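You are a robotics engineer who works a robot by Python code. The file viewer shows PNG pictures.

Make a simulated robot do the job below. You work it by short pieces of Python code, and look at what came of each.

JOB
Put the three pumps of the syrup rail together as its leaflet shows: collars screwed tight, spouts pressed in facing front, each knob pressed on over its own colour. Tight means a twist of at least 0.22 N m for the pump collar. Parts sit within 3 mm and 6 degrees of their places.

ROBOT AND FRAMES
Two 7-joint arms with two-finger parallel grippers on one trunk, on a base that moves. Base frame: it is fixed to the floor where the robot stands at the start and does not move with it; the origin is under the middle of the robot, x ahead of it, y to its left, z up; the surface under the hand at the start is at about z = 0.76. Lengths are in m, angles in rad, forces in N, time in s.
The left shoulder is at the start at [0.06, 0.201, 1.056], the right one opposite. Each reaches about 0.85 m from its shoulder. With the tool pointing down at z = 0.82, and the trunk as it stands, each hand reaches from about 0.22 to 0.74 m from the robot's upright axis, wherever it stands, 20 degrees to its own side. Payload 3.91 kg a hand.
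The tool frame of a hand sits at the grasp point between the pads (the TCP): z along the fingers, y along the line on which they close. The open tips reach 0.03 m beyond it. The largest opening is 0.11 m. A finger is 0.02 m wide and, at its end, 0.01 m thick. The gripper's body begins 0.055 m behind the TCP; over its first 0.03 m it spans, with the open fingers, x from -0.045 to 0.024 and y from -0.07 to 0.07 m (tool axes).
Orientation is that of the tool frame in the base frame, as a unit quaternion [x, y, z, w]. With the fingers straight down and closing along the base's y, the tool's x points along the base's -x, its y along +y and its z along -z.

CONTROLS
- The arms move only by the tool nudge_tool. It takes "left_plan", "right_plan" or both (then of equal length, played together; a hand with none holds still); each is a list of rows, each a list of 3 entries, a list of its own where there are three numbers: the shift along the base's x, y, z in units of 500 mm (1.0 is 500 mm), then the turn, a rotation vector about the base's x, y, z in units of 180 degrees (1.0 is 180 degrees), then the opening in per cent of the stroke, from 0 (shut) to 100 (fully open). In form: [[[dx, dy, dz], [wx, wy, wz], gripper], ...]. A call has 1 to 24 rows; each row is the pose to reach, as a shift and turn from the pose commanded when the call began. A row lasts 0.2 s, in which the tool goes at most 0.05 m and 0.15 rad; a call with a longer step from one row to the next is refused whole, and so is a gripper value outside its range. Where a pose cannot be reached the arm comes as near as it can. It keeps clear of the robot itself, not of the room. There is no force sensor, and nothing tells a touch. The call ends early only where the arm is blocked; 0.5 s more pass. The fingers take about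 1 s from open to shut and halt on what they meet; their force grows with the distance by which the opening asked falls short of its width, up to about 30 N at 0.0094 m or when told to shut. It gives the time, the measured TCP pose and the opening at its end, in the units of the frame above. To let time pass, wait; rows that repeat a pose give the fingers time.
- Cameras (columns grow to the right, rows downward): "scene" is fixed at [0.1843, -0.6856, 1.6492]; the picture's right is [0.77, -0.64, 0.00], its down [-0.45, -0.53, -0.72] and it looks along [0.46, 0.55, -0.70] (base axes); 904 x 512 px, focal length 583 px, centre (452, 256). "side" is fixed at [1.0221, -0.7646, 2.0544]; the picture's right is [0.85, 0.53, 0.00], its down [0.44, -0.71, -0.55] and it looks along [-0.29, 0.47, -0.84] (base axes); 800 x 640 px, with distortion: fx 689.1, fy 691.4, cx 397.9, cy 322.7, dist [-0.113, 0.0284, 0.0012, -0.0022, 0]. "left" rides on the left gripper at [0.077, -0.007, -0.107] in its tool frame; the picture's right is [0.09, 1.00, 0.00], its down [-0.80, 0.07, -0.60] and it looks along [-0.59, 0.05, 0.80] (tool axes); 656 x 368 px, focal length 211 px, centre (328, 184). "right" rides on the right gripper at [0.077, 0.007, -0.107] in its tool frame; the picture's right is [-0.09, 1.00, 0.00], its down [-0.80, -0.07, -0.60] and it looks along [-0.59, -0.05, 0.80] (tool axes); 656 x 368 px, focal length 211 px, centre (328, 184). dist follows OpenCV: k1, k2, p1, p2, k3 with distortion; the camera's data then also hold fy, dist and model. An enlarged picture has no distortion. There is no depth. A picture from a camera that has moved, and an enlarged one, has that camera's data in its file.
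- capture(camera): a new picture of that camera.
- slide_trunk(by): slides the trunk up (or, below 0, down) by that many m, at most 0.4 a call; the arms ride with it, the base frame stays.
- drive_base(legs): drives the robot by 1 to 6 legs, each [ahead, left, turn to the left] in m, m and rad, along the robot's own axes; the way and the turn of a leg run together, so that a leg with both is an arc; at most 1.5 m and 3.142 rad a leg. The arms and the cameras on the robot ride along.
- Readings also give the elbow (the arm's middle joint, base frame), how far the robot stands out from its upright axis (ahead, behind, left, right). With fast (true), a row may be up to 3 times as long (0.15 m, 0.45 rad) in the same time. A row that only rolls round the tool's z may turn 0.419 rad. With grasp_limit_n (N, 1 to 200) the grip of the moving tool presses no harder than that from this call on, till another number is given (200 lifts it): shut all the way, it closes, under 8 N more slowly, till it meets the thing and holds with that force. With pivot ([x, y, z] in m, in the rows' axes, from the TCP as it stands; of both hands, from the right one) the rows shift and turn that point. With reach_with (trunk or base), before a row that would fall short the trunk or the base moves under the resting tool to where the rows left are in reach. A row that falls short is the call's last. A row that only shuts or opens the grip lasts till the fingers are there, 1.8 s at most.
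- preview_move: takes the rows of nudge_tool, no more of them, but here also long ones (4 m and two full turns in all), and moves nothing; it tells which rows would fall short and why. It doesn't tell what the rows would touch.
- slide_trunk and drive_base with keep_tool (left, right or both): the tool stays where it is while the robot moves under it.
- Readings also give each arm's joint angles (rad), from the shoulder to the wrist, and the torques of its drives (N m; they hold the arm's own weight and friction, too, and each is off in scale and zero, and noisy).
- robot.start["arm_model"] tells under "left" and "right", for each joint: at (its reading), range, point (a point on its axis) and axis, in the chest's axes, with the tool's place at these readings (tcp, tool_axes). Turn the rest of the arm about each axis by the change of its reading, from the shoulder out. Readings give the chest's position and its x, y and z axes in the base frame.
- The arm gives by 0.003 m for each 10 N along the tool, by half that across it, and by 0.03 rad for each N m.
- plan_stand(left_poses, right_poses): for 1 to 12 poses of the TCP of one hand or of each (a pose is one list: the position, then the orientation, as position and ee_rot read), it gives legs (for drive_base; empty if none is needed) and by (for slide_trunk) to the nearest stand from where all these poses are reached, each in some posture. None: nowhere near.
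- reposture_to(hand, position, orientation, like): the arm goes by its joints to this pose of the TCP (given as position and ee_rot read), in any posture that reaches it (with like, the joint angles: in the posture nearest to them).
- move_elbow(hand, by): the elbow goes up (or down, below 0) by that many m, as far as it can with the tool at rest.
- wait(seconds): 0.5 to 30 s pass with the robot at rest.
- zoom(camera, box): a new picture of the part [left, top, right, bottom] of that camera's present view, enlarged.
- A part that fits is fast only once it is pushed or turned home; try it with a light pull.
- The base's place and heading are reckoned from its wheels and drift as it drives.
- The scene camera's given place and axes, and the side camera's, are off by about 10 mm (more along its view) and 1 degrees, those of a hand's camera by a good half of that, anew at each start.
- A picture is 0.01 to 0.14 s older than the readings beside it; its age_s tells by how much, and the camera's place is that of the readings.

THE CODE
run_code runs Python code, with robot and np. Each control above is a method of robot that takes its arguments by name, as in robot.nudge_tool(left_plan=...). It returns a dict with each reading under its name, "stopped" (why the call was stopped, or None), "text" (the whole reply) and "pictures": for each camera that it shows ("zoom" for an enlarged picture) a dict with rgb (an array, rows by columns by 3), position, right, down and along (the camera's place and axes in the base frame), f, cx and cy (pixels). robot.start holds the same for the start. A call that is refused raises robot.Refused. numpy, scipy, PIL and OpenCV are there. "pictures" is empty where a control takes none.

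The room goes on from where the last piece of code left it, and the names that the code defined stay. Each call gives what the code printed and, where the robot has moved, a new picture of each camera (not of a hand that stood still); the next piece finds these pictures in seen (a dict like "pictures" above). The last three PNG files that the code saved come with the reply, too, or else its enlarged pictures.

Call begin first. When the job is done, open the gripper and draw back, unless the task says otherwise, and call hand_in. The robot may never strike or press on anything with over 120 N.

Request:
begin()

```text
The code runs in /workdir/runs/start0.
t: 0.0
left_position: [0.3945, 0.2096, 1.1397]
left_ee_rot: [0.0, 1.0, 0.0, -0.001]
left_grip_width: 0.11
left_joint angles: [-0.279, 0.115, -0.009, 1.653, -0.337, 1.477, 0.319]
left_joint torques: [-2.79, -6.44, 1.82, -6.59, 0.01, 0.05, -0.03]
left_elbow: [0.0942, 0.306, 1.3756]
right_position: [0.362, -0.1068, 1.1411]
right_ee_rot: [0.0, 1.0, 0.0, -0.001]
right_grip_width: 0.1101
right_joint angles: [-0.415, 0.171, 0.168, 1.703, -0.321, 1.473, 0.648]
right_joint torques: [-2.43, -6.77, 1.43, -5.42, 0.07, 0.06, -0.07]
right_elbow: [0.1159, -0.2941, 1.3756]
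trunk travel left (down, up): [-0.5, 0.09]
robot x, y, heading: [0.0004, 0.0001, 0.003]
stands out: [0.441, 0.287, 0.377, 0.367]
chest position: [0.0007, -0.0, 1.0571]
chest axes: [[1.0, 0.0, -0.0013], [0.0, 1.0, -0.0002], [0.0013, 0.0002, 1.0]]
at 0 s; pictures: scene, right, left, side
```

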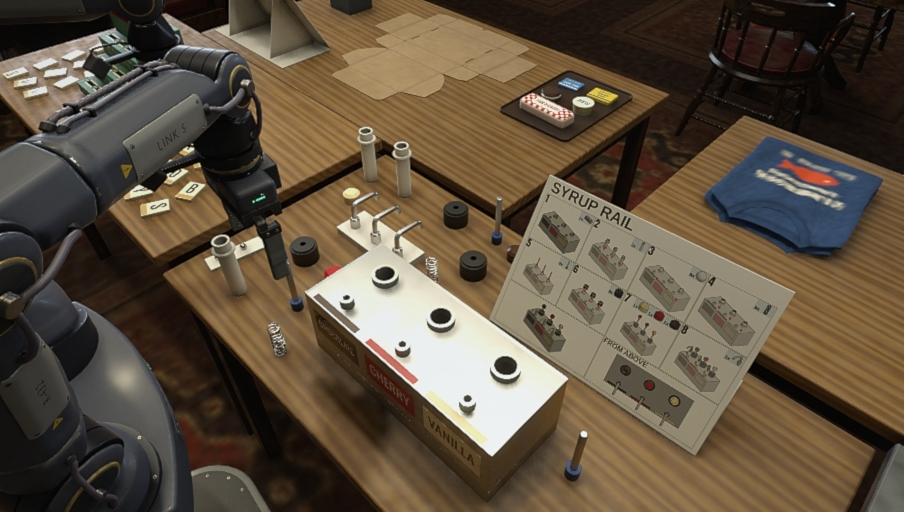

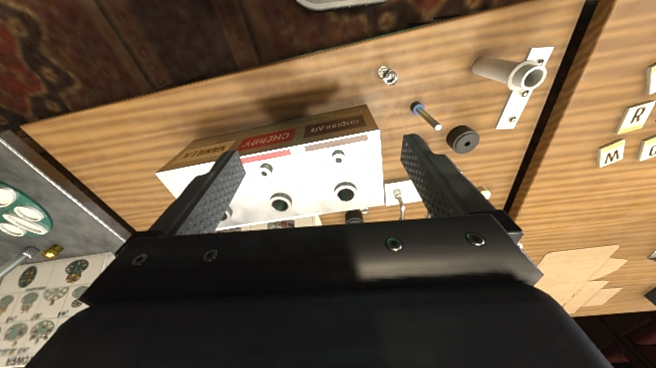

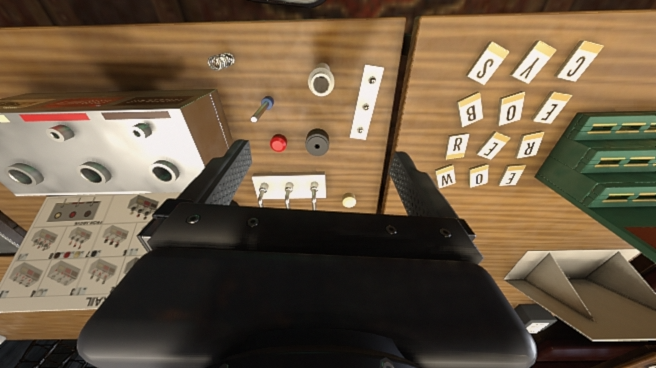

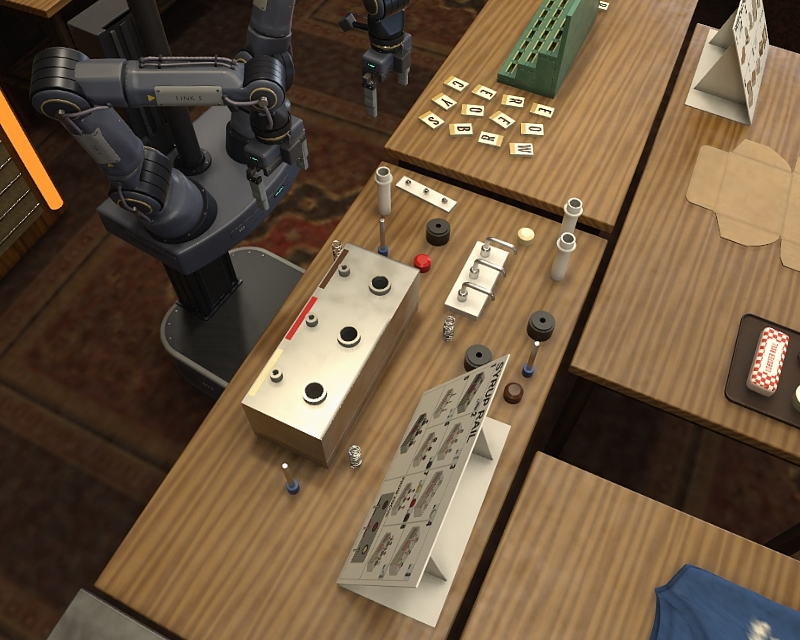

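```python
from PIL import Image
import cv2
def save(p,name,scale=1):
    im=Image.fromarray(p['rgb'] if isinstance(p,dict) else p)
    if scale!=1: im=im.resize((int(im.width*scale),int(im.height*scale)),Image.LANCZOS)
    im.save(name)
r=robot.zoom(camera='scene',box=[480,165,800,460])
save(r['pictures']['zoom'],'z1.png')
print(r['text'])
r=robot.zoom(camera='scene',box=[515,185,665,305])
save(r['pictures']['zoom'],'z2.png')
r=robot.zoom(camera='scene',box=[630,230,790,360])
save(r['pictures']['zoom'],'z3.png')
print(r['pictures']['zoom']['rgb'].shape)
print(robot.start.keys())
print(robot.start['arm_model'])
```

```text
1.74 times; it has an f, cx and cy of its own
(512, 904, 3)
dict_keys(['stopped', 'text', 't', 'left_position', 'left_ee_rot', 'left_grip_width', 'left_joint angles', 'left_joint torques', 'left_elbow', 'right_position', 'right_ee_rot', 'right_grip_width', 'right_joint angles', 'right_joint torques', 'right_elbow', 'trunk travel left (down, up)', 'robot x, y, heading', 'stands out', 'chest position', 'chest axes', 'pictures', 'arm_model'])
{'left': {'at': [-0.2789, 0.11484, -0.0089, 1.65318, -0.33737, 1.47602, 0.31974], 'range': [[-2.25147, 2.25147], [-1.46608, 2.05949], [-2.56563, 2.56563], [0.03491, 2.6529], [-2.86234, 2.86234], [-2.00713, 2.00713], [-3.00197, 3.00197]], 'point': [[0.0588, 0.1461, -0.1509], [0.0587, 0.2012, 0.0003], [0.0697, 0.2327, 0.0961], [0.0955, 0.3063, 0.3195], [0.1898, 0.275, 0.3102], [0.3904, 0.2087, 0.2904], [0.3905, 0.2087, 0.2204]], 'axis': [[-0.0012, 0.3427, 0.9394], [0.2758, 0.9031, -0.3291], [-0.1089, -0.3108, -0.9442], [0.2673, 0.9057, -0.329], [-0.9452, 0.3128, 0.0932], [0.3143, 0.9493, 0.0007], [-0.0016, -0.0002, 1.0]], 'slides': [False, False, False, False, False, False, False], 'tcp': [0.3907, 0.2087, 0.0854], 'tool_axes':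 [[-1.0, -0.0001, -0.0016], [-0.0001, 1.0, 0.0002], [0.0016, 0.0002, -1.0]]}, 'right': {'at': [-0.41574, 0.17157, 0.16738, 1.70344, -0.32027, 1.47323, 0.64787], 'range': [[-2.25147, 2.25147], [-1.46608, 2.05949], [-2.56563, 2.56563], [0.03491, 2.6529], [-2.86234, 2.86234], [-2.00713, 2.00713], [-3.00197, 3.00197]], 'point': [[0.0588, -0.1464, -0.1509], [0.0587, -0.2016, 0.0003], [0.0744, -0.2293, 0.0965], [0.111, -0.294, 0.3212], [0.1903, -0.234, 0.3116], [0.3587, -0.1066, 0.2912], [0.3588, -0.1065, 0.2212]], 'axis': [[0.0012, 0.3431, -0.9393], [-0.4043, 0.8593, 0.3133], [0.155, -0.2732, 0.9494], [-0.5488, 0.7752, 0.3127], [0.7938, 0.6006, -0.096], [-0.6035, 0.7974, -0.0007], [0.0016, 0.0003, -1.0]], 'slides': [False, False, False, False, False, False, False], 'tcp': [0.359, -0.1065, 0.0862], 'tool_axes': [[-1.0, 0.0, -0.0016], [0.0, 1.0, 0.0003], [0.0016, 0.0003, -1.0]]}}
at 0 s; pictures: z1.png, z2.png, z3.png
```

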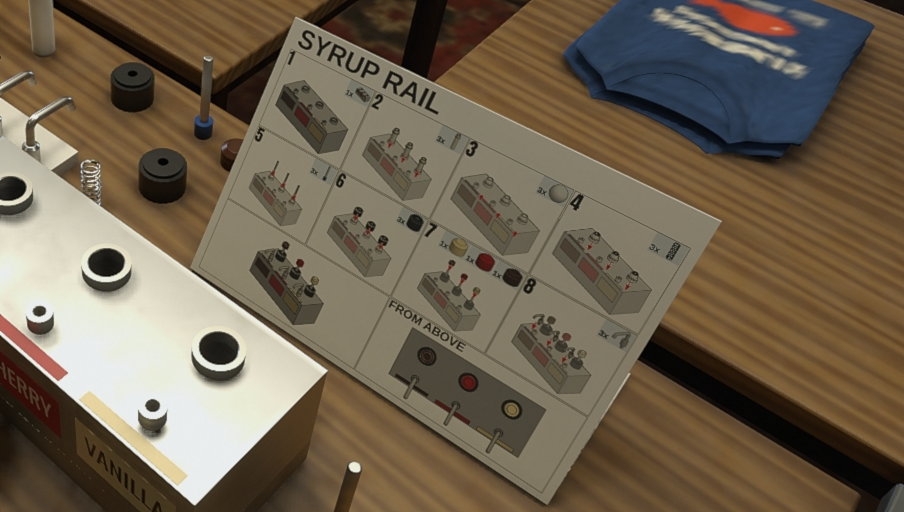

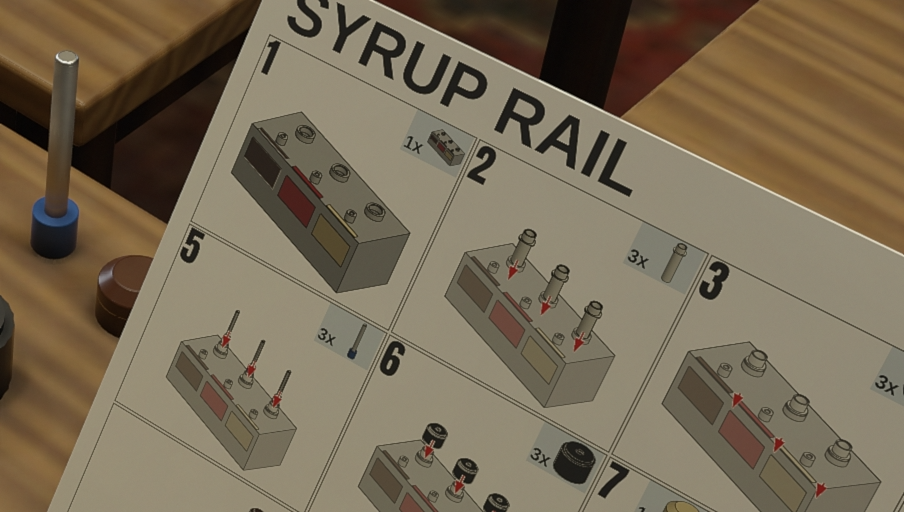

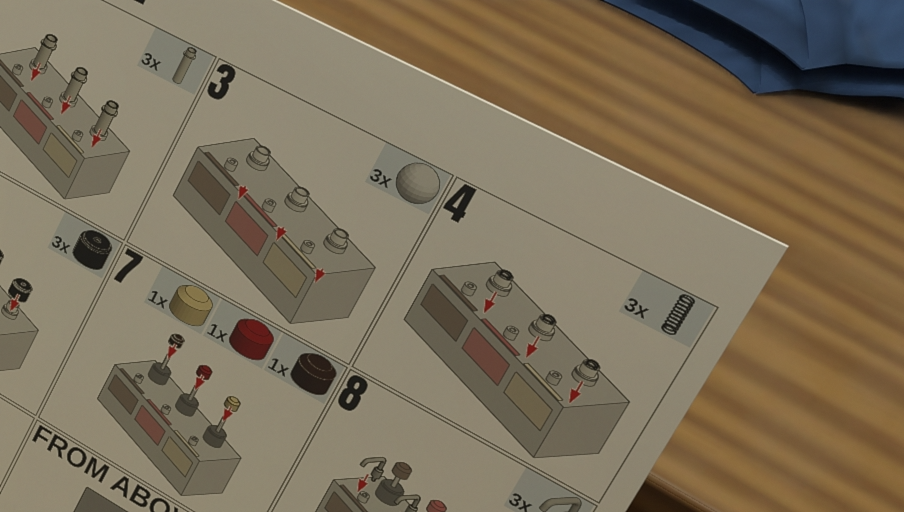

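```python
def Z(cam,box,name):
    r=robot.zoom(camera=cam,box=box); p=r['pictures']['zoom']; save(p,name); return p
Z('scene',[600,290,760,440],'z1.png')
Z('scene',[495,245,655,370],'z2.png')
Z('side',[360,150,600,342],'z3.png')
```

```text
at 0 s; pictures: z1.png, z2.png, z3.png
```

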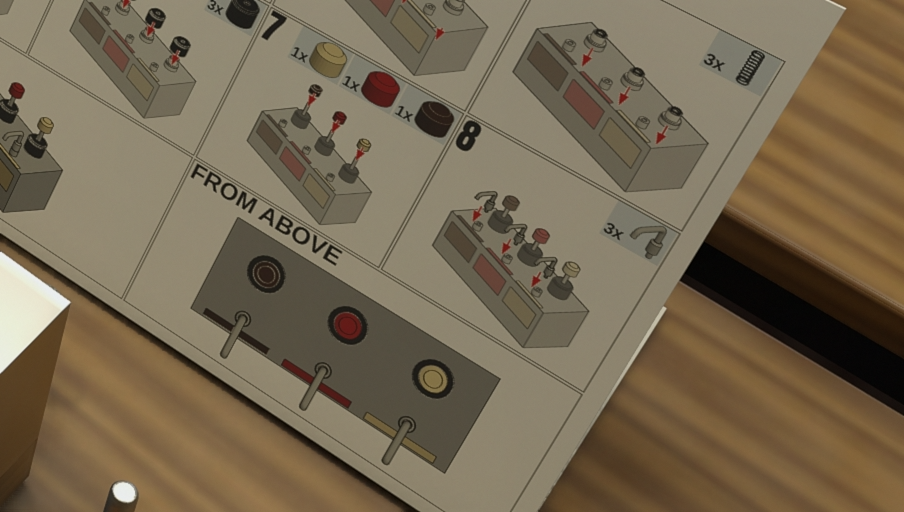

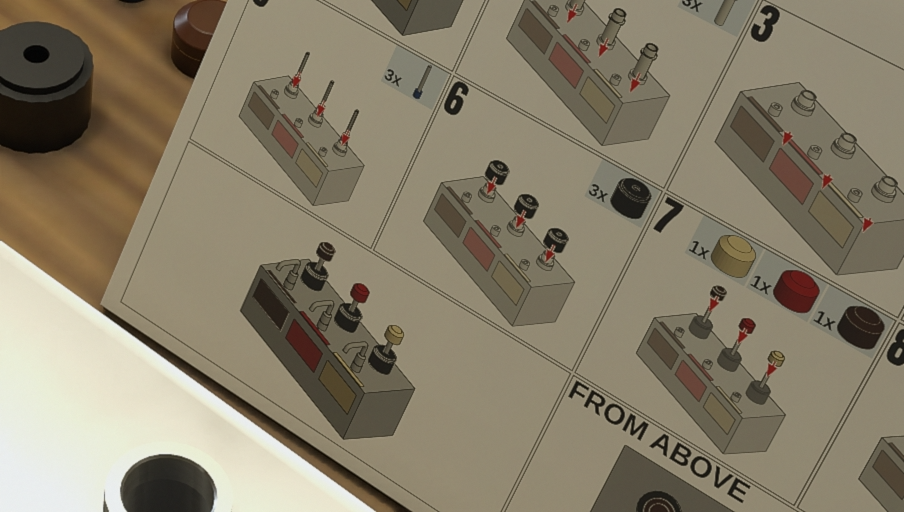

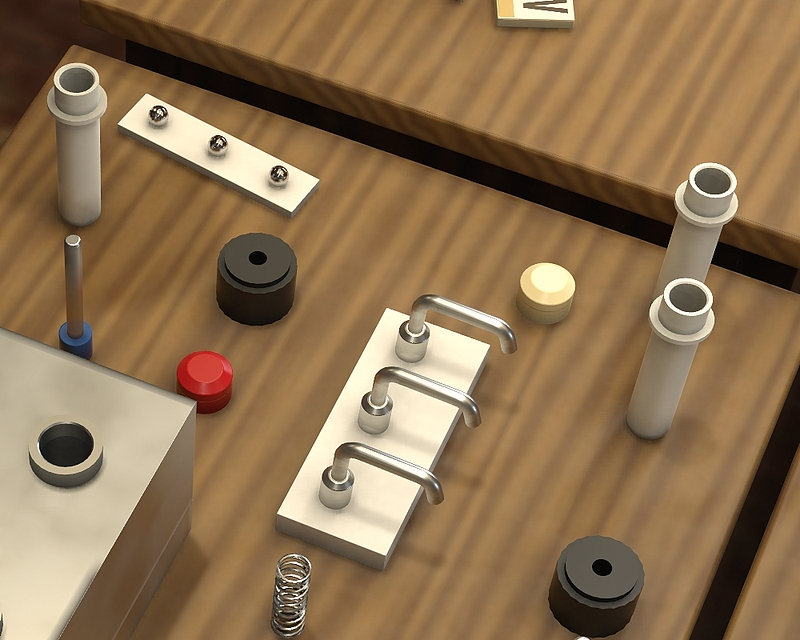

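```python
import time
for k,p in robot.start['pictures'].items():
    print(k,{a:(b if a!='rgb' else b.shape) for a,b in p.items()})
Z('side',[230,230,470,422],'z1.png')
Z('side',[420,280,580,408],'z2.png')
Z('scene',[195,110,535,302],'z3.png')
```

```text
scene {'position': array([ 0.1843, -0.6856,  1.6492]), 'right': array([ 0.7678, -0.6407,  0.    ]), 'down': array([-0.4455, -0.5339, -0.7187]), 'along': array([ 0.4605,  0.5518, -0.6954]), 'f': 582.8, 'cx': 452.0, 'cy': 256.0, 'age_s': 0.034, 'rgb': (512, 904, 3)}
right {'position': array([ 0.2841, -0.0999,  1.2474]), 'right': array([8.770e-02, 9.961e-01, 7.000e-04]), 'down': array([ 0.8012, -0.0709,  0.5942]), 'along': array([ 0.5919, -0.0516, -0.8043]), 'f': 210.6, 'cx': 328.0, 'cy': 184.0, 'age_s': 0.02, 'rgb': (368, 656, 3)}
left {'position': array([0.3165, 0.2021, 1.2474]), 'right': array([-8.830e-02,  9.961e-01, -2.000e-04]), 'down': array([0.8004, 0.071 , 0.5952]), 'along': array([ 0.5929,  0.0524, -0.8036]), 'f': 210.6, 'cx': 328.0, 'cy': 184.0, 'age_s': 0.036, 'rgb': (368, 656, 3)}
side {'position': array([ 1.0221, -0.7646,  2.0544]), 'right': array([0.8486, 0.529 , 0.    ]), 'down': array([ 0.4423, -0.7096, -0.5484]), 'along': array([-0.2901,  0.4654, -0.8362]), 'f': 689.1, 'cx': 397.9, 'cy': 322.7, 'fy': 691.4, 'dist': array([-0.113 ,  0.0284,  0.0012, -0.0022,  0.    ]), 'model': 'radial', 'age_s': 0.029, 'rgb': (640, 800, 3)}
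at 0 s; pictures: z1.png, z2.png, z3.png
```

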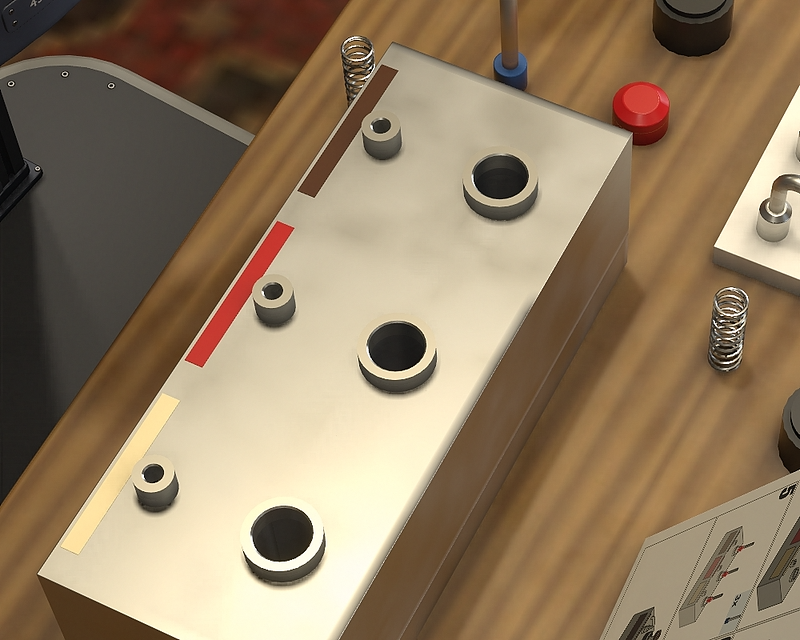

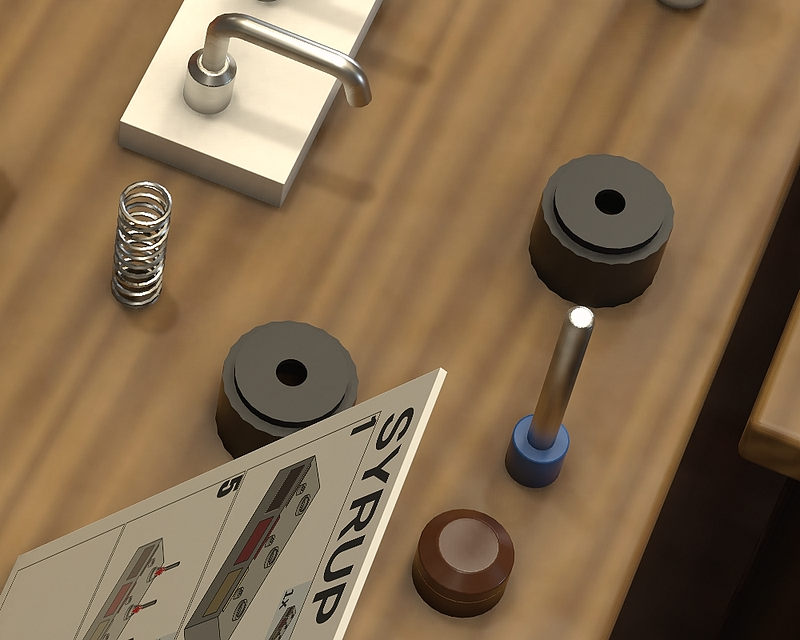

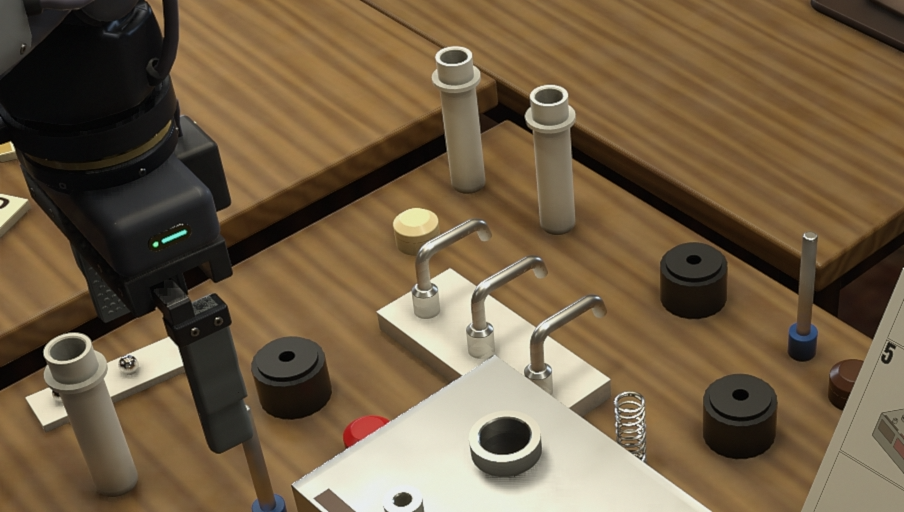

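```python
from scipy.spatial.transform import Rotation as Rot
from scipy.optimize import least_squares
np.set_printoptions(precision=4,suppress=True,linewidth=160)
def ray(p,uv):
    u,v=uv
    fx=p['f']; fy=p.get('fy',fx)
    if p.get('dist') is not None:
        K=np.array([[fx,0,p['cx']],[0,fy,p['cy']],[0,0,1]])
        x,y=cv2.undistortPoints(np.array([[[u,v]]],float),K,np.array(p['dist'],float))[0,0]
    else:
        x=(u-p['cx'])/fx; y=(v-p['cy'])/fy
    d=x*np.array(p['right'])+y*np.array(p['down'])+np.array(p['along'])
    return np.array(p['position'],float),d/np.linalg.norm(d)
def proj(p,X):
    X=np.atleast_2d(np.array(X,float))-p['position']
    z=X@p['along']; x=X@p['right']/z; y=X@p['down']/z
    if p.get('dist') is not None:
        k1,k2,p1,p2,k3=p['dist']; r2=x*x+y*y; rad=1+k1*r2+k2*r2*r2+k3*r2**3
        x,y=x*rad+2*p1*x*y+p2*(r2+2*x*x), y*rad+p1*(r2+2*y*y)+2*p2*x*y
    return np.squeeze(np.stack([p['cx']+p['f']*x,p['cy']+p.get('fy',p['f'])*y],-1))
def tri(obs):
    A=np.zeros((3,3)); b=np.zeros(3); rs=[]
    for p,uv in obs:
        o,d=ray(p,uv); M=np.eye(3)-np.outer(d,d); A+=M; b+=M@o; rs.append((o,M))
    X=np.linalg.solve(A,b)
    return X,[round(float(np.linalg.norm(M@(X-o))),4) for o,M in rs]
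def onz(p,uv,z):
    o,d=ray(p,uv); return o+d*(z-o[2])/d[2]
S0=robot.start['pictures']
pts={'hole1':((385,274),(380,283)),'hole2':((441,317),(348,334)),'hole3':((506,367),(314,391)),
'sock1':((346,298),(344,267)),'sock2':((402,345),(312,317)),'sock3':((468,400),(276,372)),
'barA':((221,241),(383,173)),'barB':((366,132),(573,204)),'barC':((402,146),(566,240)),
'colA':((303,244),(437,227)),'colB':((456,208),(542,320)),'colC':((473,259),(478,354)),
'plB_top':((500,199),(536,343)),'plC_top':((584,434),(285,466)),'yel':((351,192),(526,232)),
'ball1':((244,246),(425,194)),
'railTL':((306,292),(348,243)),'railTR':((568,379),(322,441)),'railFL':((491,458),(242,403)),'railBL':((381,245),(420,270))}
for k,(a,b) in pts.items():
    print(k,*tri([(S0['scene'],a),(S0['side'],b)]))
```

```text
hole1 [ 0.547  -0.0709  0.923 ] [0.0012, 0.0012]
hole2 [ 0.5608 -0.2075  0.9227] [0.0007, 0.0007]
hole3 [ 0.5761 -0.343   0.9193] [0.0001, 0.0001]
sock1 [ 0.4633 -0.0784  0.9272] [0.0011, 0.0011]
sock2 [ 0.4786 -0.213   0.9237] [0.0006, 0.0006]
sock3 [ 0.4935 -0.3503  0.9227] [0.0005, 0.0005]
barA [0.3697 0.2166 0.9016] [0.0019, 0.0019]
barB [0.7918 0.36   0.9039] [0.001, 0.001]
barC [0.8211 0.2546 0.9043] [0.0008, 0.0008]
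colA [0.5232 0.2133 0.8054] [0.0013, 0.0013]
colB [0.8527 0.1027 0.8035] [0.0016, 0.0016]
colC [ 0.7735 -0.0463  0.8018] [0.0014, 0.0014]
plB_top [ 0.8772 -0.0109  0.8862] [0.0014, 0.0014]
plC_top [ 0.6043 -0.48    0.8782] [0.0003, 0.0003]
yel [0.7091 0.3226 0.7902] [0.0019, 0.0019]
ball1 [0.4313 0.314  0.7808] [0.003, 0.003]
railTL [ 0.4248 -0.0089  0.91  ] [0.0016, 0.0016]
railTR [ 0.6413 -0.4117  0.9038] [0.0003, 0.0003]
railFL [ 0.4683 -0.4282  0.8989] [0.0001, 0.0001]
railBL [0.5933 0.0113 0.9063] [0.0003, 0.0003]
at 0 s; pictures: none, as the robot has not moved
```

```python
Z('side',[40,40,440,440],'z1.png')
Z('scene',[100,200,500,512],'z2.png')
for nm,uv in {'tableNL':(384,162),'tableFL':(607,238),'tableNR':(95,585)}.items(): print(nm,onz(S0['side'],uv,0.765))
for nm,uv in {'tableNL':(163,273),'tableFL':(385,155),'edge':(385,511)}.items(): print(nm,onz(S0['scene'],uv,0.765))
q=[0,1,0,0]
L=[[0.79,0.36,0.89]+q,[0.85,0.10,0.80]+q,[0.877,-0.01,0.87]+q,[0.37,0.217,0.89]+q,[0.38,0.31,0.79]+q,[0.547,-0.07,1.1]+q,[0.576,-0.343,1.1]+q]
print(robot.plan_stand(left_poses=L)['text'])
print(robot.plan_stand(left_poses=L[:-1],right_poses=L[-2:])['text'])
```

```text
tableNL [0.2739 0.3662 0.765 ]
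tableFL [0.8814 0.4384 0.765 ]
tableNR [ 0.4064 -0.8299  0.765 ]
tableNL [0.2667 0.3684 0.765 ]
tableFL [0.8804 0.4265 0.765 ]
edge [ 0.3395 -0.3425  0.765 ]
legs: [[0.225, -0.15, 0.0], [0.0, 0.0, -0.524]]
by: -0.2
legs: [[0.3, -0.15, 0.0]]
by: -0.2
at 0 s; pictures: scene, side, z1.png, z2.png
```

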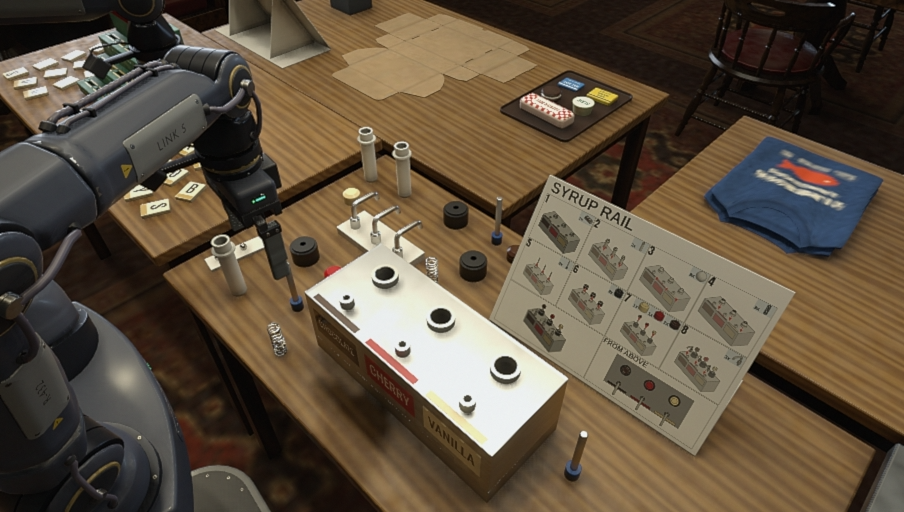

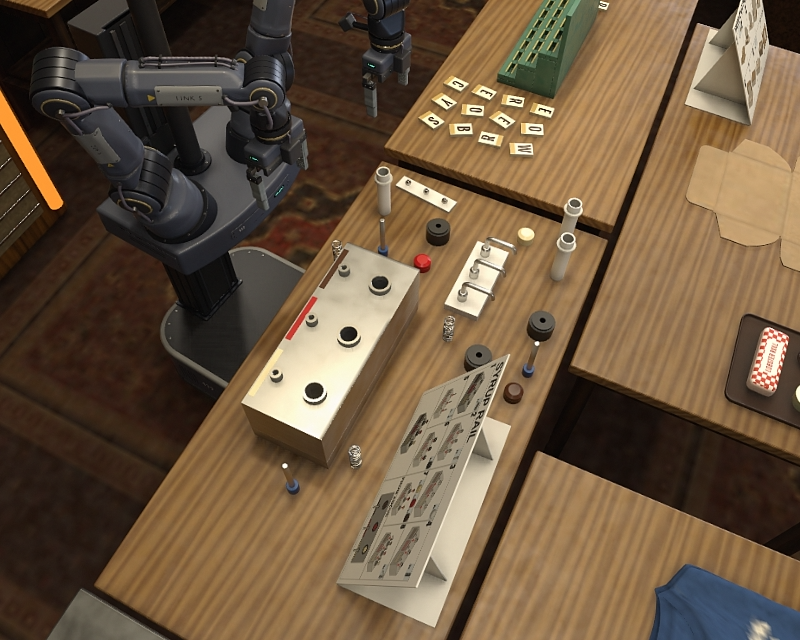

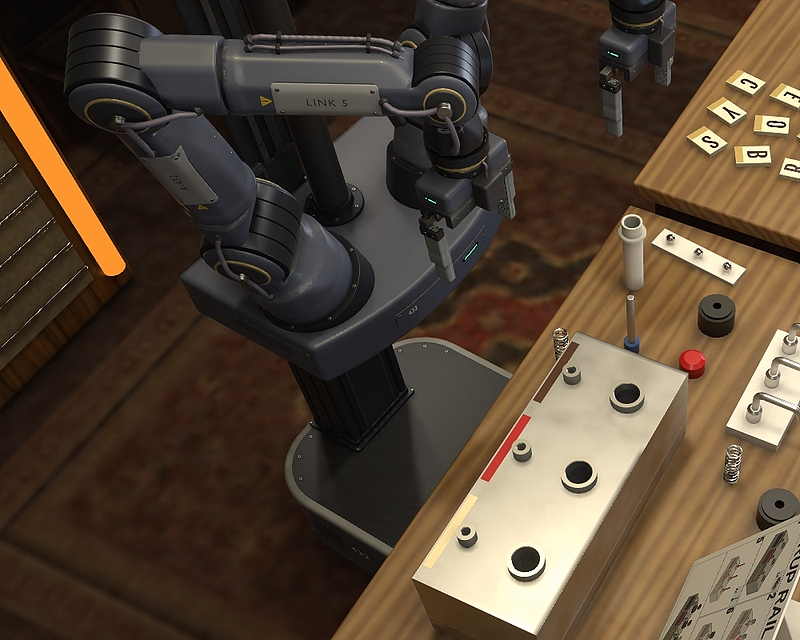

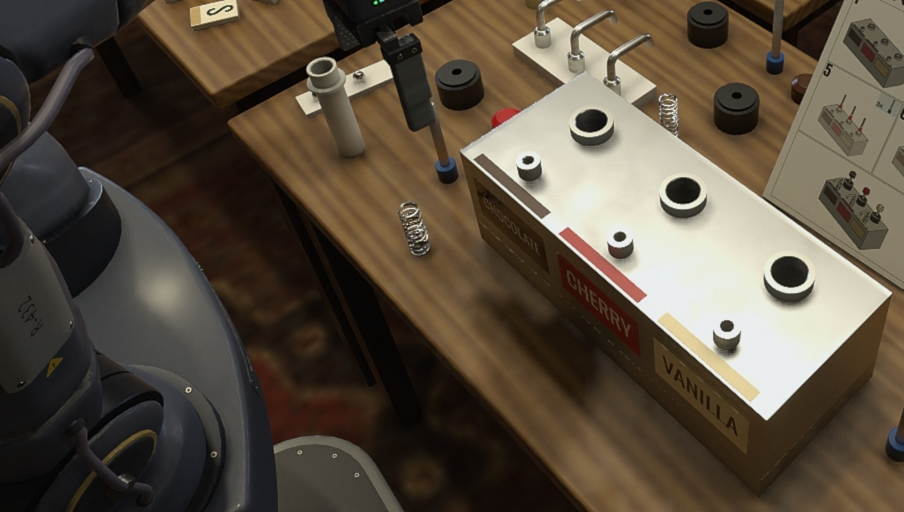

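```python
pts={'leafTL':((551,175),(509,354)),'leafTR':((794,292),(415,590)),'leafBR':((696,453),(338,583)),
'brown':((514,250),(513,389)),'red':((334,269),(422,260)),'plA_base':((297,302),(383,249)),
'sprA_top':((274,325),(337,243)),'sprB_top':((432,260),(449,320)),'spoutA':((355,220),(484,250)),'spoutB':((376,235),(473,272)),'spoutC':((398,251),(462,296))}
for k,(a,b) in pts.items():
    print(k,*tri([(S0['scene'],a),(S0['side'],b)]))
print('sprC',onz(S0['side'],(355,464),0.765))
print('leaf foot', onz(S0['side'],(510,426),0.765), onz(S0['side'],(435,624),0.765))
for z in (0.8,0.85,0.9):
    print(z,[onz(S0['side'],uv,z) for uv in [(165,252),(230,215),(280,160)]],[onz(S0['scene'],uv,z) for uv in [(186,315),(212,380),(218,425)]])
for z in (0.2,0.25,0.3):
    print(z,[onz(S0['side'],uv,z) for uv in [(160,330),(260,248),(305,272)]],[onz(S0['scene'],uv,z) for uv in [(240,472),(270,510)]])
AM=robot.start['arm_model']
def fk_chest(side,q):
    m=AM[side]; R=np.eye(3); t=np.zeros(3); pts=[];axs=[]
    for i in range(7):
        a=np.array(m['axis'][i]); a/=np.linalg.norm(a); p=np.array(m['point'][i])
        pts.append(R@p+t); axs.append(R@a)
        Ri=Rot.from_rotvec(a*(q[i]-m['at'][i])).as_matrix()
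        t=t+R@(p-Ri@p); R=R@Ri
    return R@np.array(m['tcp'])+t, R@np.array(m['tool_axes']).T, np.array(pts),np.array(axs)
print(fk_chest('left',robot.start['left_joint angles']))
```

```text
leafTL [ 0.8642 -0.1469  1.029 ] [0.0001, 0.0001]
leafTR [ 0.9294 -0.5668  1.025 ] [0.0017, 0.0017]
leafBR [ 0.7805 -0.5853  0.7636] [0.003, 0.003]
brown [ 0.872  -0.0703  0.7839] [0.0001, 0.0001]
red [0.5392 0.1172 0.7934] [0.002, 0.002]
plA_base [0.4398 0.1021 0.7799] [0.0013, 0.0013]
sprA_top [0.365  0.026  0.8358] [0.0012, 0.0012]
sprB_top [ 0.6869 -0.0211  0.8327] [0.0002, 0.0002]
spoutA [0.6518 0.2109 0.8042] [0.0007, 0.0007]
spoutB [0.6603 0.1413 0.8025] [0.0007, 0.0007]
spoutC [0.6698 0.0731 0.7978] [0.0015, 0.0015]
sprC [ 0.6792 -0.3749  0.765 ]
leaf foot [ 0.9032 -0.1394  0.765 ] [ 0.9668 -0.5508  0.765 ]
0.8 [array([ 0.0141, -0.1883,  0.8   ]), array([ 0.072 , -0.0169,  0.8   ]), array([0.0596, 0.1999, 0.8   ])] [array([0.2561, 0.1879, 0.8   ]), array([0.2339, 0.0172, 0.8   ]), array([ 0.2059, -0.0709,  0.8   ])]
0.85 [array([ 0.0543, -0.2112,  0.85  ]), array([ 0.1098, -0.0467,  0.85  ]), array([0.098 , 0.1615, 0.85  ])] [array([0.2519, 0.1365, 0.85  ]), array([ 0.231 , -0.0242,  0.85  ]), array([ 0.2047, -0.1071,  0.85  ])]
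0.9 [array([ 0.0945, -0.2342,  0.9   ]), array([ 0.1477, -0.0765,  0.9   ]), array([0.1363, 0.1231, 0.9   ])] [array([0.2477, 0.0851, 0.9   ]), array([ 0.228 , -0.0656,  0.9   ]), array([ 0.2034, -0.1433,  0.9   ])]
0.2 [array([-0.259 , -0.1628,  0.2   ]), array([-0.1928,  0.2769,  0.2   ]), array([0.0033, 0.2749, 0.2   ])] [array([0.2085, 0.1989, 0.2   ]), array([0.2225, 0.0604, 0.2   ])]
0.25 [array([-0.2245, -0.179 ,  0.25  ]), array([-0.16  ,  0.2488,  0.25  ]), array([0.0308, 0.2468, 0.25  ])] [array([0.2077, 0.1684, 0.25  ]), array([0.2212, 0.0346, 0.25  ])]
0.3 [array([-0.1899, -0.1952,  0.3   ]), array([-0.1272,  0.2207,  0.3   ]), array([0.0583, 0.2188, 0.3   ])] [array([0.2069, 0.1378, 0.3   ]), array([0.2198, 0.0089, 0.3   ])]
(array([0.3905, 0.2087, 0.0854]), array([[-1.    ,  0.0006,  0.0006],
       [ 0.0006,  1.    ,  0.0002],
       [-0.0006,  0.0002, -1.    ]]), array([[ 0.0588,  0.1461, -0.1509],
       [ 0.0587,  0.2012,  0.0003],
       [ 0.0697,  0.2327,  0.0961],
       [ 0.0956,  0.3063,  0.3195],
       [ 0.1899,  0.275 ,  0.3102],
       [ 0.3905,  0.2087,  0.2904],
       [ 0.3905,  0.2087,  0.2204]]), array([[-0.0012,  0.3427,  0.9394],
       [ 0.2759,  0.9031, -0.3291],
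       [-0.1091, -0.3107, -0.9442],
       [ 0.2673,  0.9057, -0.329 ],
       [-0.9452,  0.3128,  0.0932],
       [ 0.3143,  0.9493,  0.0003],
       [-0.0006, -0.0002,  1.    ]]))
at 0 s; pictures: none, as the robot has not moved
```

```python
a=Z('scene',[100,200,500,512],'z2.png')
b=Z('side',[40,40,440,440],'z1.png')
print(tri([(a,(201,268)),(b,(470,252))]))
for z in (0.82,0.86,0.9):
    print(z,[onz(a,uv,z) for uv in [(110,185),(165,230),(200,265),(240,335),(265,400),(275,500)]])
    print(z,[onz(b,uv,z) for uv in [(308,350),(400,305),(470,228),(333,397),(420,340),(490,255)]])
print('leg',onz(a,(408,420),0),onz(a,(372,386),0))
for z in (0.15,0.2,0.25,0.3,0.35):
    print(z,[onz(a,uv,z) for uv in [(290,440),(330,436),(370,460),(398,508)]],[onz(b,uv,z) for uv in [(287,470),(310,515),(410,572),(420,338),(510,375)]])
```

```text
(array([0.1621, 0.0737, 0.8515]), [0.0006, 0.0006])
0.82 [array([0.1218, 0.2851, 0.82  ]), array([0.1486, 0.1798, 0.82  ]), array([0.1615, 0.109 , 0.82  ]), array([ 0.1624, -0.0008,  0.82  ]), array([ 0.1545, -0.0843,  0.82  ]), array([ 0.1248, -0.1811,  0.82  ])]
0.82 [array([ 0.057, -0.192,  0.82 ]), array([ 0.1167, -0.0507,  0.82  ]), array([0.1076, 0.1374, 0.82  ]), array([ 0.1468, -0.2384,  0.82  ]), array([ 0.1865, -0.0887,  0.82  ]), array([0.171 , 0.1066, 0.82  ])]
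0.86 [array([0.1249, 0.2383, 0.86  ]), array([0.1503, 0.138 , 0.86  ]), array([0.1626, 0.0707, 0.86  ]), array([ 0.1635, -0.0338,  0.86  ]), array([ 0.1559, -0.1133,  0.86  ]), array([ 0.1277, -0.2055,  0.86  ])]
0.86 [array([ 0.0883, -0.2106,  0.86  ]), array([ 0.146 , -0.0739,  0.86  ]), array([0.1372, 0.1082, 0.86  ]), array([ 0.1752, -0.2554,  0.86  ]), array([ 0.2135, -0.1106,  0.86  ]), array([0.1986, 0.0783, 0.86  ])]
0.9 [array([0.1279, 0.1915, 0.9   ]), array([0.152 , 0.0963, 0.9   ]), array([0.1637, 0.0324, 0.9   ]), array([ 0.1645, -0.0669,  0.9   ]), array([ 0.1573, -0.1423,  0.9   ]), array([ 0.1305, -0.2298,  0.9   ])]
0.9 [array([ 0.1196, -0.2291,  0.9   ]), array([ 0.1754, -0.097 ,  0.9   ]), array([0.1668, 0.0789, 0.9   ]), array([ 0.2035, -0.2725,  0.9   ]), array([ 0.2406, -0.1325,  0.9   ]), array([0.2261, 0.0501, 0.9   ])]
leg [ 0.3106  0.304  -0.    ] [0.2906 0.4091 0.    ]
0.15 [array([0.1343, 0.3062, 0.15  ]), array([0.1875, 0.2707, 0.15  ]), array([0.2198, 0.191 , 0.15  ]), array([0.2187, 0.0918, 0.15  ])] [array([-0.2822, -0.1512,  0.15  ]), array([-0.1655, -0.2086,  0.15  ]), array([ 0.0941, -0.202 ,  0.15  ]), array([-0.2709,  0.2828,  0.15  ]), array([-0.0301,  0.3058,  0.15  ])]
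0.2 [array([0.136 , 0.2731, 0.2   ]), array([0.1874, 0.2388, 0.2   ]), array([0.2186, 0.1617, 0.2   ]), array([0.2175, 0.0659, 0.2   ])] [array([-0.248 , -0.1673,  0.2   ]), array([-0.1343, -0.2232,  0.2   ]), array([ 0.1185, -0.2167,  0.2   ]), array([-0.2369,  0.2553,  0.2   ]), array([-0.0024,  0.2777,  0.2   ])]
0.25 [array([0.1376, 0.24  , 0.25  ]), array([0.1873, 0.2069, 0.25  ]), array([0.2174, 0.1325, 0.25  ]), array([0.2164, 0.04  , 0.25  ])] [array([-0.2137, -0.1834,  0.25  ]), array([-0.1032, -0.2378,  0.25  ]), array([ 0.1428, -0.2315,  0.25  ]), array([-0.203 ,  0.2278,  0.25  ]), array([0.0252, 0.2496, 0.25  ])]
0.3 [array([0.1393, 0.2069, 0.3   ]), array([0.1872, 0.175 , 0.3   ]), array([0.2162, 0.1033, 0.3   ]), array([0.2152, 0.0141, 0.3   ])] [array([-0.1795, -0.1995,  0.3   ]), array([-0.072 , -0.2524,  0.3   ]), array([ 0.1672, -0.2463,  0.3   ]), array([-0.169 ,  0.2003,  0.3   ]), array([0.0528, 0.2215, 0.3   ])]
0.35 [array([0.141 , 0.1739, 0.35  ]), array([0.1871, 0.1431, 0.35  ]), array([0.215, 0.074, 0.35 ]), array([ 0.2141, -0.0119,  0.35  ])] [array([-0.1452, -0.2156,  0.35  ]), array([-0.0408, -0.267 ,  0.35  ]), array([ 0.1916, -0.261 ,  0.35  ]), array([-0.1351,  0.1728,  0.35  ]), array([0.0804, 0.1934, 0.35  ])]
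at 0 s; pictures: z2.png, z1.png
```

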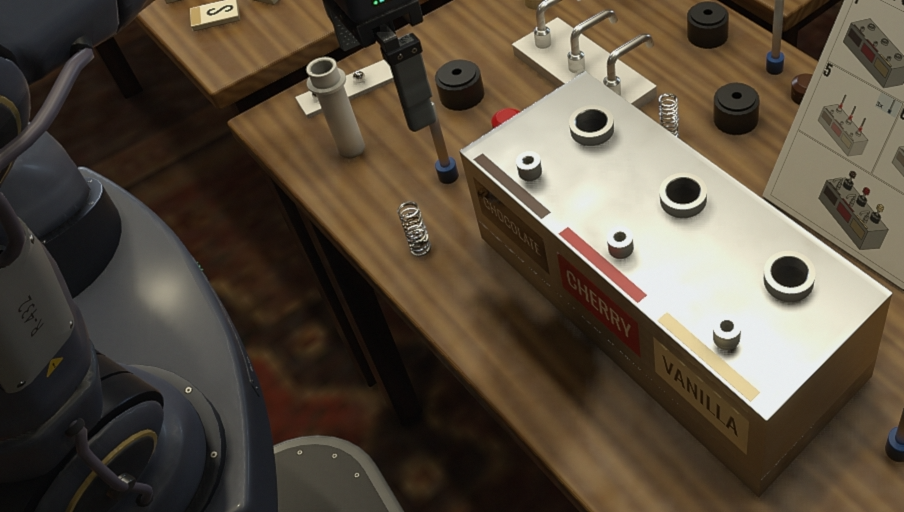

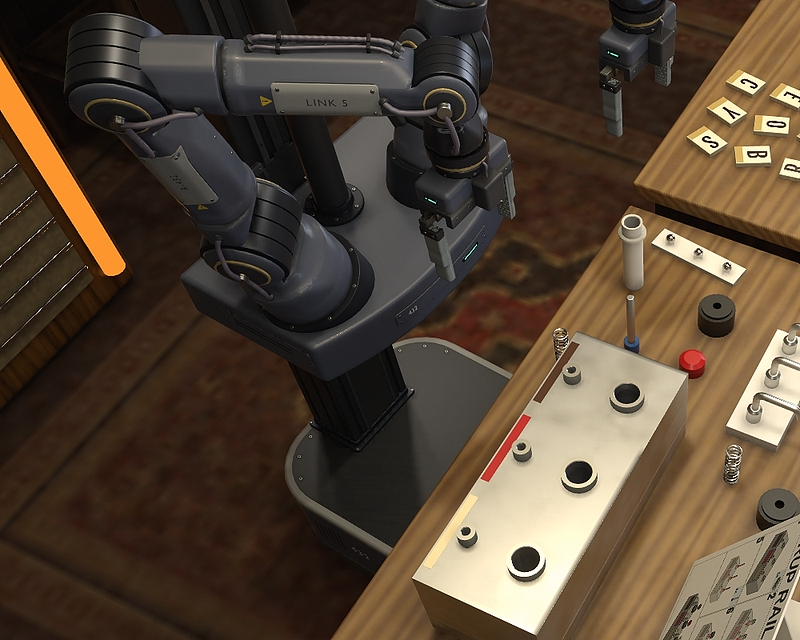

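```python
ST=dict(robot.start)
GR={'left':100.,'right':100.}
def upd(r):
    for k,v in r.items():
        if k not in('pictures','text'): ST[k]=v
    if r.get('stopped'): print('STOPPED:',r['stopped'])
    return r
def P(s): return np.array(ST[s+'_position'],float)
def RR(s): return Rot.from_quat(ST[s+'_ee_rot'])
def Q(s): return np.array(ST[s+'_joint angles'],float)
def TQ(s): return np.array(ST[s+'_joint torques'],float)
def W(s): return ST[s+'_grip_width']
R0=Rot.from_quat([0,1,0,0])
def ori(yaw=0,pitch=0,side=0):
    # yaw about base z (deg); pitch>0: fingers lean toward the hand's "forward" (away from camera)
    return Rot.from_euler('z',yaw,degrees=True)*Rot.from_euler('y',-pitch,degrees=True)*Rot.from_euler('x',side,degrees=True)*R0
def yaw_of(s):
    x=-RR(s).apply([1,0,0]); return np.degrees(np.arctan2(x[1],x[0]))
def rows_for(dp,dr,g,step=0.03,rstep=0.12,minrows=1):
    n=max(minrows,int(np.ceil(np.linalg.norm(dp)/step)),int(np.ceil(np.linalg.norm(dr)/rstep)))
    return n
def send(s,rows,**kw):
    return upd(robot.nudge_tool(**{s+'_plan':rows},**kw))
def rel(s,dp=(0,0,0),dr=(0,0,0),g=None,step=0.03,rstep=0.12,**kw):
    dp=np.array(dp,float); dr=np.array(dr,float)
    if g is not None: GR[s]=float(g)
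    n=rows_for(dp,dr,g,step,rstep)
    done=0
    while done<n:
        m=min(24,n-done)
        rows=[[list(dp*(i+1)/n/0.5),list(dr*(i+1)/n/np.pi),GR[s]] for i in range(m)]
        r=send(s,rows,**kw); done+=m
        if r.get('stopped'): break
    return r
def goto(s,pos=None,R=None,g=None,step=0.03,rstep=0.12,fix=1,tol=0.0003,**kw):
    pos=P(s) if pos is None else np.array(pos,float); R=RR(s) if R is None else R
    r=rel(s,pos-P(s),(R*RR(s).inv()).as_rotvec(),g,step,rstep,**kw)
    for i in range(fix):
        if r.get('stopped'): break
        e=pos-P(s); er=(R*RR(s).inv()).as_rotvec()
        if np.linalg.norm(e)<tol and np.linalg.norm(er)<0.003: break
        if np.linalg.norm(e)>0.01: print('far off',e); break
        r=rel(s,e,er)
    return r
def st(s): print(s,'p',P(s),'yaw %.1f'%yaw_of(s),'z-axis',RR(s).apply([0,0,1]),'w',W(s),'\n  q',Q(s),'tq',TQ(s),'t',ST['t'])
print(robot.start['left_position'],robot.start['left_ee_rot'],robot.start['left_joint angles'],robot.start['left_joint torques'])
t0=time.time()
r=goto('right',[0.36,-0.36,1.14],ori(0),fix=0); print(r['text']); print(list(r['pictures'].keys()),time.time()-t0)
r=goto('left',[0.48,0.18,1.06],ori(0),fix=0); st('left'); print(r['left_position'],r['left_ee_rot'])
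r=upd(robot.wait(seconds=0.5)); st('left')
t0=time.time()
p=Z('left',[164,0,492,184],'z1.png'); print(time.time()-t0,{a:(b if a!='rgb' else b.shape) for a,b in p.items()})
```

```text
[0.3945, 0.2096, 1.1397] [0.0, 1.0, 0.0, -0.001] [-0.279, 0.115, -0.009, 1.653, -0.337, 1.477, 0.319] [-2.79, -6.44, 1.82, -6.59, 0.01, 0.05, -0.03]
t: 2.9
left_position: [0.3944, 0.2092, 1.1401]
left_ee_rot: [0.0, 1.0, 0.0, -0.001]
left_grip_width: 0.11
left_joint angles: [-0.279, 0.115, -0.009, 1.651, -0.337, 1.478, 0.319]
left_joint torques: [-2.66, -6.28, 1.73, -6.74, 0.02, 0.04, -0.01]
left_elbow: [0.0966, 0.3059, 1.3768]
right_position: [0.3579, -0.3588, 1.1394]
right_ee_rot: [0.0, 1.0, 0.0, -0.001]
right_grip_width: 0.1101
right_joint angles: [-0.024, -0.028, -0.182, 1.637, -0.353, 1.484, -0.134]
right_joint torques: [-2.23, -5.95, 1.91, -4.89, -0.03, 0.14, 0.02]
right_elbow: [0.0501, -0.3153, 1.3733]
right joints allow a turn about the tool's z of: [3.142, -2.793]
trunk travel left (down, up): [-0.5, 0.09]
robot x, y, heading: [0.0004, 0.0001, 0.003]
stands out: [0.441, 0.287, 0.376, 0.429]
chest position: [0.0006, -0.0005, 1.0571]
chest axes: [[1.0, 0.0, -0.0011], [0.0, 1.0, 0.0002], [0.0011, -0.0002, 1.0]]
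[] 1.369779109954834
left p [0.4772 0.1808 1.0614] yaw -0.0 z-axis [-0.002  0.    -1.   ] w 0.11 
  q [-0.239  0.421 -0.03   1.536 -0.346  1.279  0.326] tq [ -4.28 -10.94   1.72  -6.36   0.01   0.06  -0.02] t 5.1
[0.4772, 0.1808, 1.0614] [0.0, 1.0, 0.0, -0.001]
left p [0.4773 0.1807 1.0613] yaw -0.0 z-axis [-0.002  0.    -1.   ] w 0.11 
  q [-0.239  0.421 -0.03   1.536 -0.346  1.279  0.326] tq [ -4.23 -10.77   1.73  -6.55   0.02   0.03  -0.04] t 5.6
0.9224300384521484 {'position': array([0.4003, 0.1725, 1.1689]), 'right': array([-0.0886,  0.996 ,  0.0011]), 'down': array([0.8023, 0.0707, 0.5926]), 'along': array([ 0.5902,  0.0534, -0.8055]), 'f': 421.2, 'cx': 328.0, 'cy': 368.0, 'age_s': 0.033, 'rgb': (368, 656, 3)}
at 6 s; pictures: scene, right, left, side, z1.png
```

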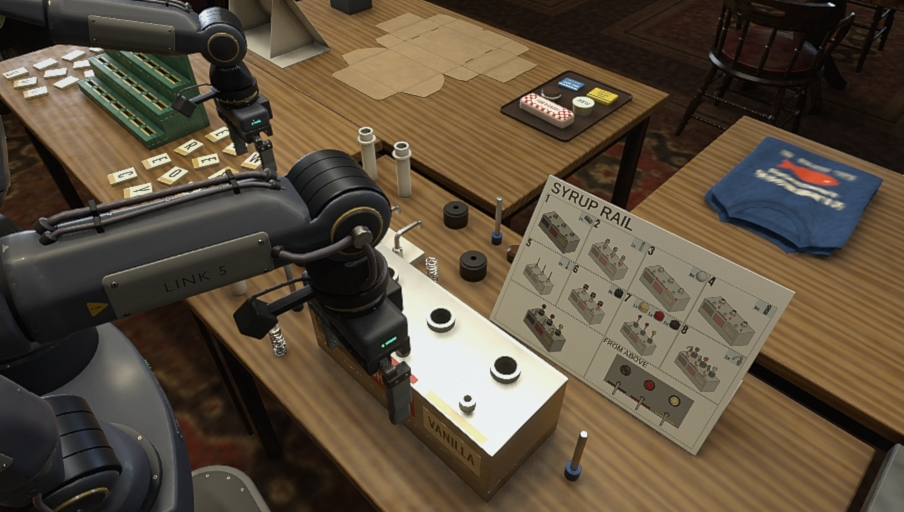

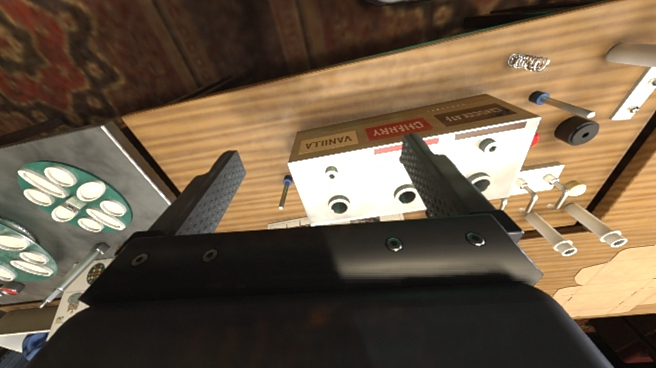

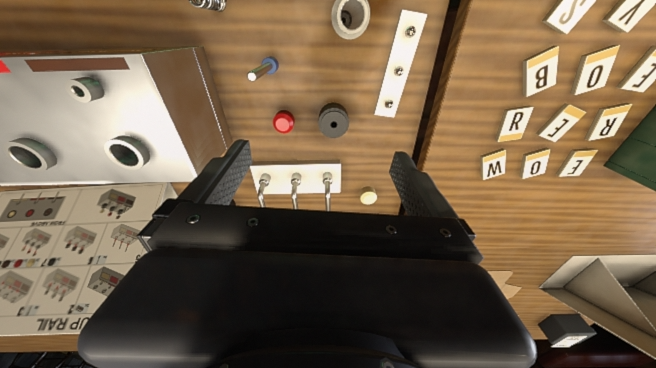

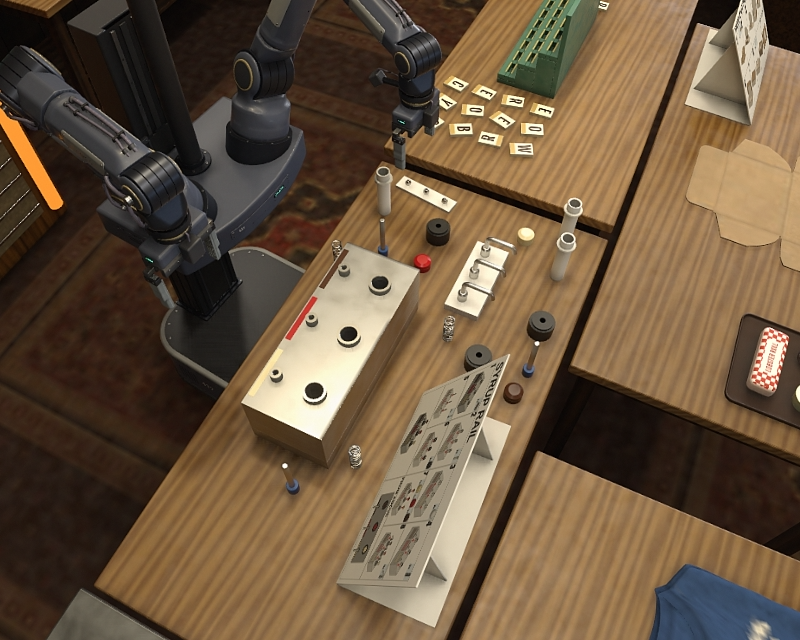

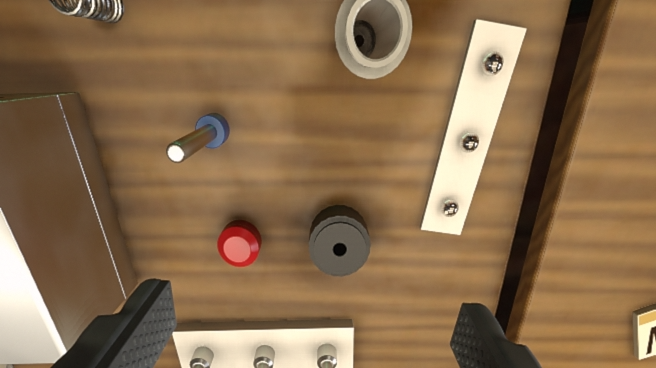

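```python
import pickle
SIZE={'left':(656,368),'right':(656,368),'scene':(904,512),'side':(800,640)}
def mosaic(cam,k=4,x0=0,y0=0,nx=4,ny=2):
    Wd,H=SIZE[cam]; w,h=Wd/k,H/k
    img=np.zeros((H*ny,Wd*nx,3),np.uint8); out=None
    for j in range(ny):
        for i in range(nx):
            p=robot.zoom(camera=cam,box=[x0+i*w,y0+j*h,x0+(i+1)*w,y0+(j+1)*h])['pictures']['zoom']
            img[j*H:(j+1)*H,i*Wd:(i+1)*Wd]=p['rgb']
            if out is None: out=dict(p)
            else:
                assert abs(p['cx']+i*Wd-out['cx'])<0.3 and abs(p['cy']+j*H-out['cy'])<0.3,(p['cx'],p['cy'],out['cx'],out['cy'])
    out['rgb']=img; out['cam']=cam
    if cam in('left','right'): out['tcp']=P(cam); out['quat']=np.array(ST[cam+'_ee_rot']); out['q']=Q(cam)
    return out
VL=[]
t0=time.time()
for pos,o in [([0.50,0.18,1.06],ori(0)),([0.55,0.12,1.08],ori(50)),([0.55,0.15,1.08],ori(100)),([0.52,0.10,1.08],ori(0)),([0.52,0.10,1.08],ori(-60)),([0.48,0.05,1.08],ori(-120))]:
    goto('left',pos,o,fix=2); upd(robot.wait(seconds=0.5)); st('left'); print('  err',P('left')-pos)
    VL.append(mosaic('left'))
print(time.time()-t0)
save(VL[2],'z1.png',0.5);save(VL[4],'z2.png',0.5);save(VL[5],'z3.png',0.5)
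```

```text
left p [0.5002 0.1802 1.0612] yaw 0.1 z-axis [ 0.004 -0.004 -1.   ] w 0.11 
  q [-0.227  0.476 -0.03   1.454 -0.339  1.293  0.305] tq [ -4.48 -11.74   1.7   -6.52   0.01   0.04  -0.02] t 7.6
  err [0.0002 0.0002 0.0012]
left p [0.5505 0.1203 1.0794] yaw 49.8 z-axis [ 0.  0. -1.] w 0.11 
  q [-0.407  0.674 -0.183  1.155 -0.229  1.415  1.171] tq [ -5.25 -13.99   1.01  -6.92   0.03   0.02  -0.02] t 11.0
  err [ 0.0005  0.0003 -0.0006]
left p [0.55   0.1482 1.0806] yaw 100.0 z-axis [ 0.0043 -0.001  -1.    ] w 0.11 
  q [-0.468  0.661 -0.379  1.169 -0.117  1.4    1.925] tq [ -5.23 -13.5    0.29  -7.04   0.02  -0.02  -0.04] t 14.6
  err [ 0.     -0.0018  0.0006]
left p [0.5195 0.1014 1.0811] yaw 0.1 z-axis [ 0.002  0.002 -1.   ] w 0.11 
  q [-0.374  0.604 -0.016  1.279 -0.328  1.393  0.44 ] tq [ -4.84 -12.96   1.61  -6.7    0.03   0.02  -0.03] t 19.6
  err [-0.0005  0.0014  0.0011]
left p [0.519  0.102  1.0803] yaw -60.2 z-axis [-0.0072 -0.0005 -1.    ] w 0.11 
  q [-0.246  0.616  0.188  1.269 -0.429  1.429 -0.546] tq [ -5.17 -13.64   2.19  -6.29   0.02   0.03  -0.01] t 23.3
  err [-0.001   0.002   0.0003]
left p [0.4802 0.0483 1.0814] yaw -119.8 z-axis [ 0.0027 -0.0007 -1.    ] w 0.11 
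  q [-0.225  0.604  0.41   1.388 -0.524  1.419 -1.361] tq [ -4.62 -13.01   2.74  -6.17  -0.01   0.    -0.03] t 27.1
  err [ 0.0002 -0.0017  0.0014]
36.0761022567749
at 27 s; pictures: scene, left, side, z1.png, z2.png, z3.png
```

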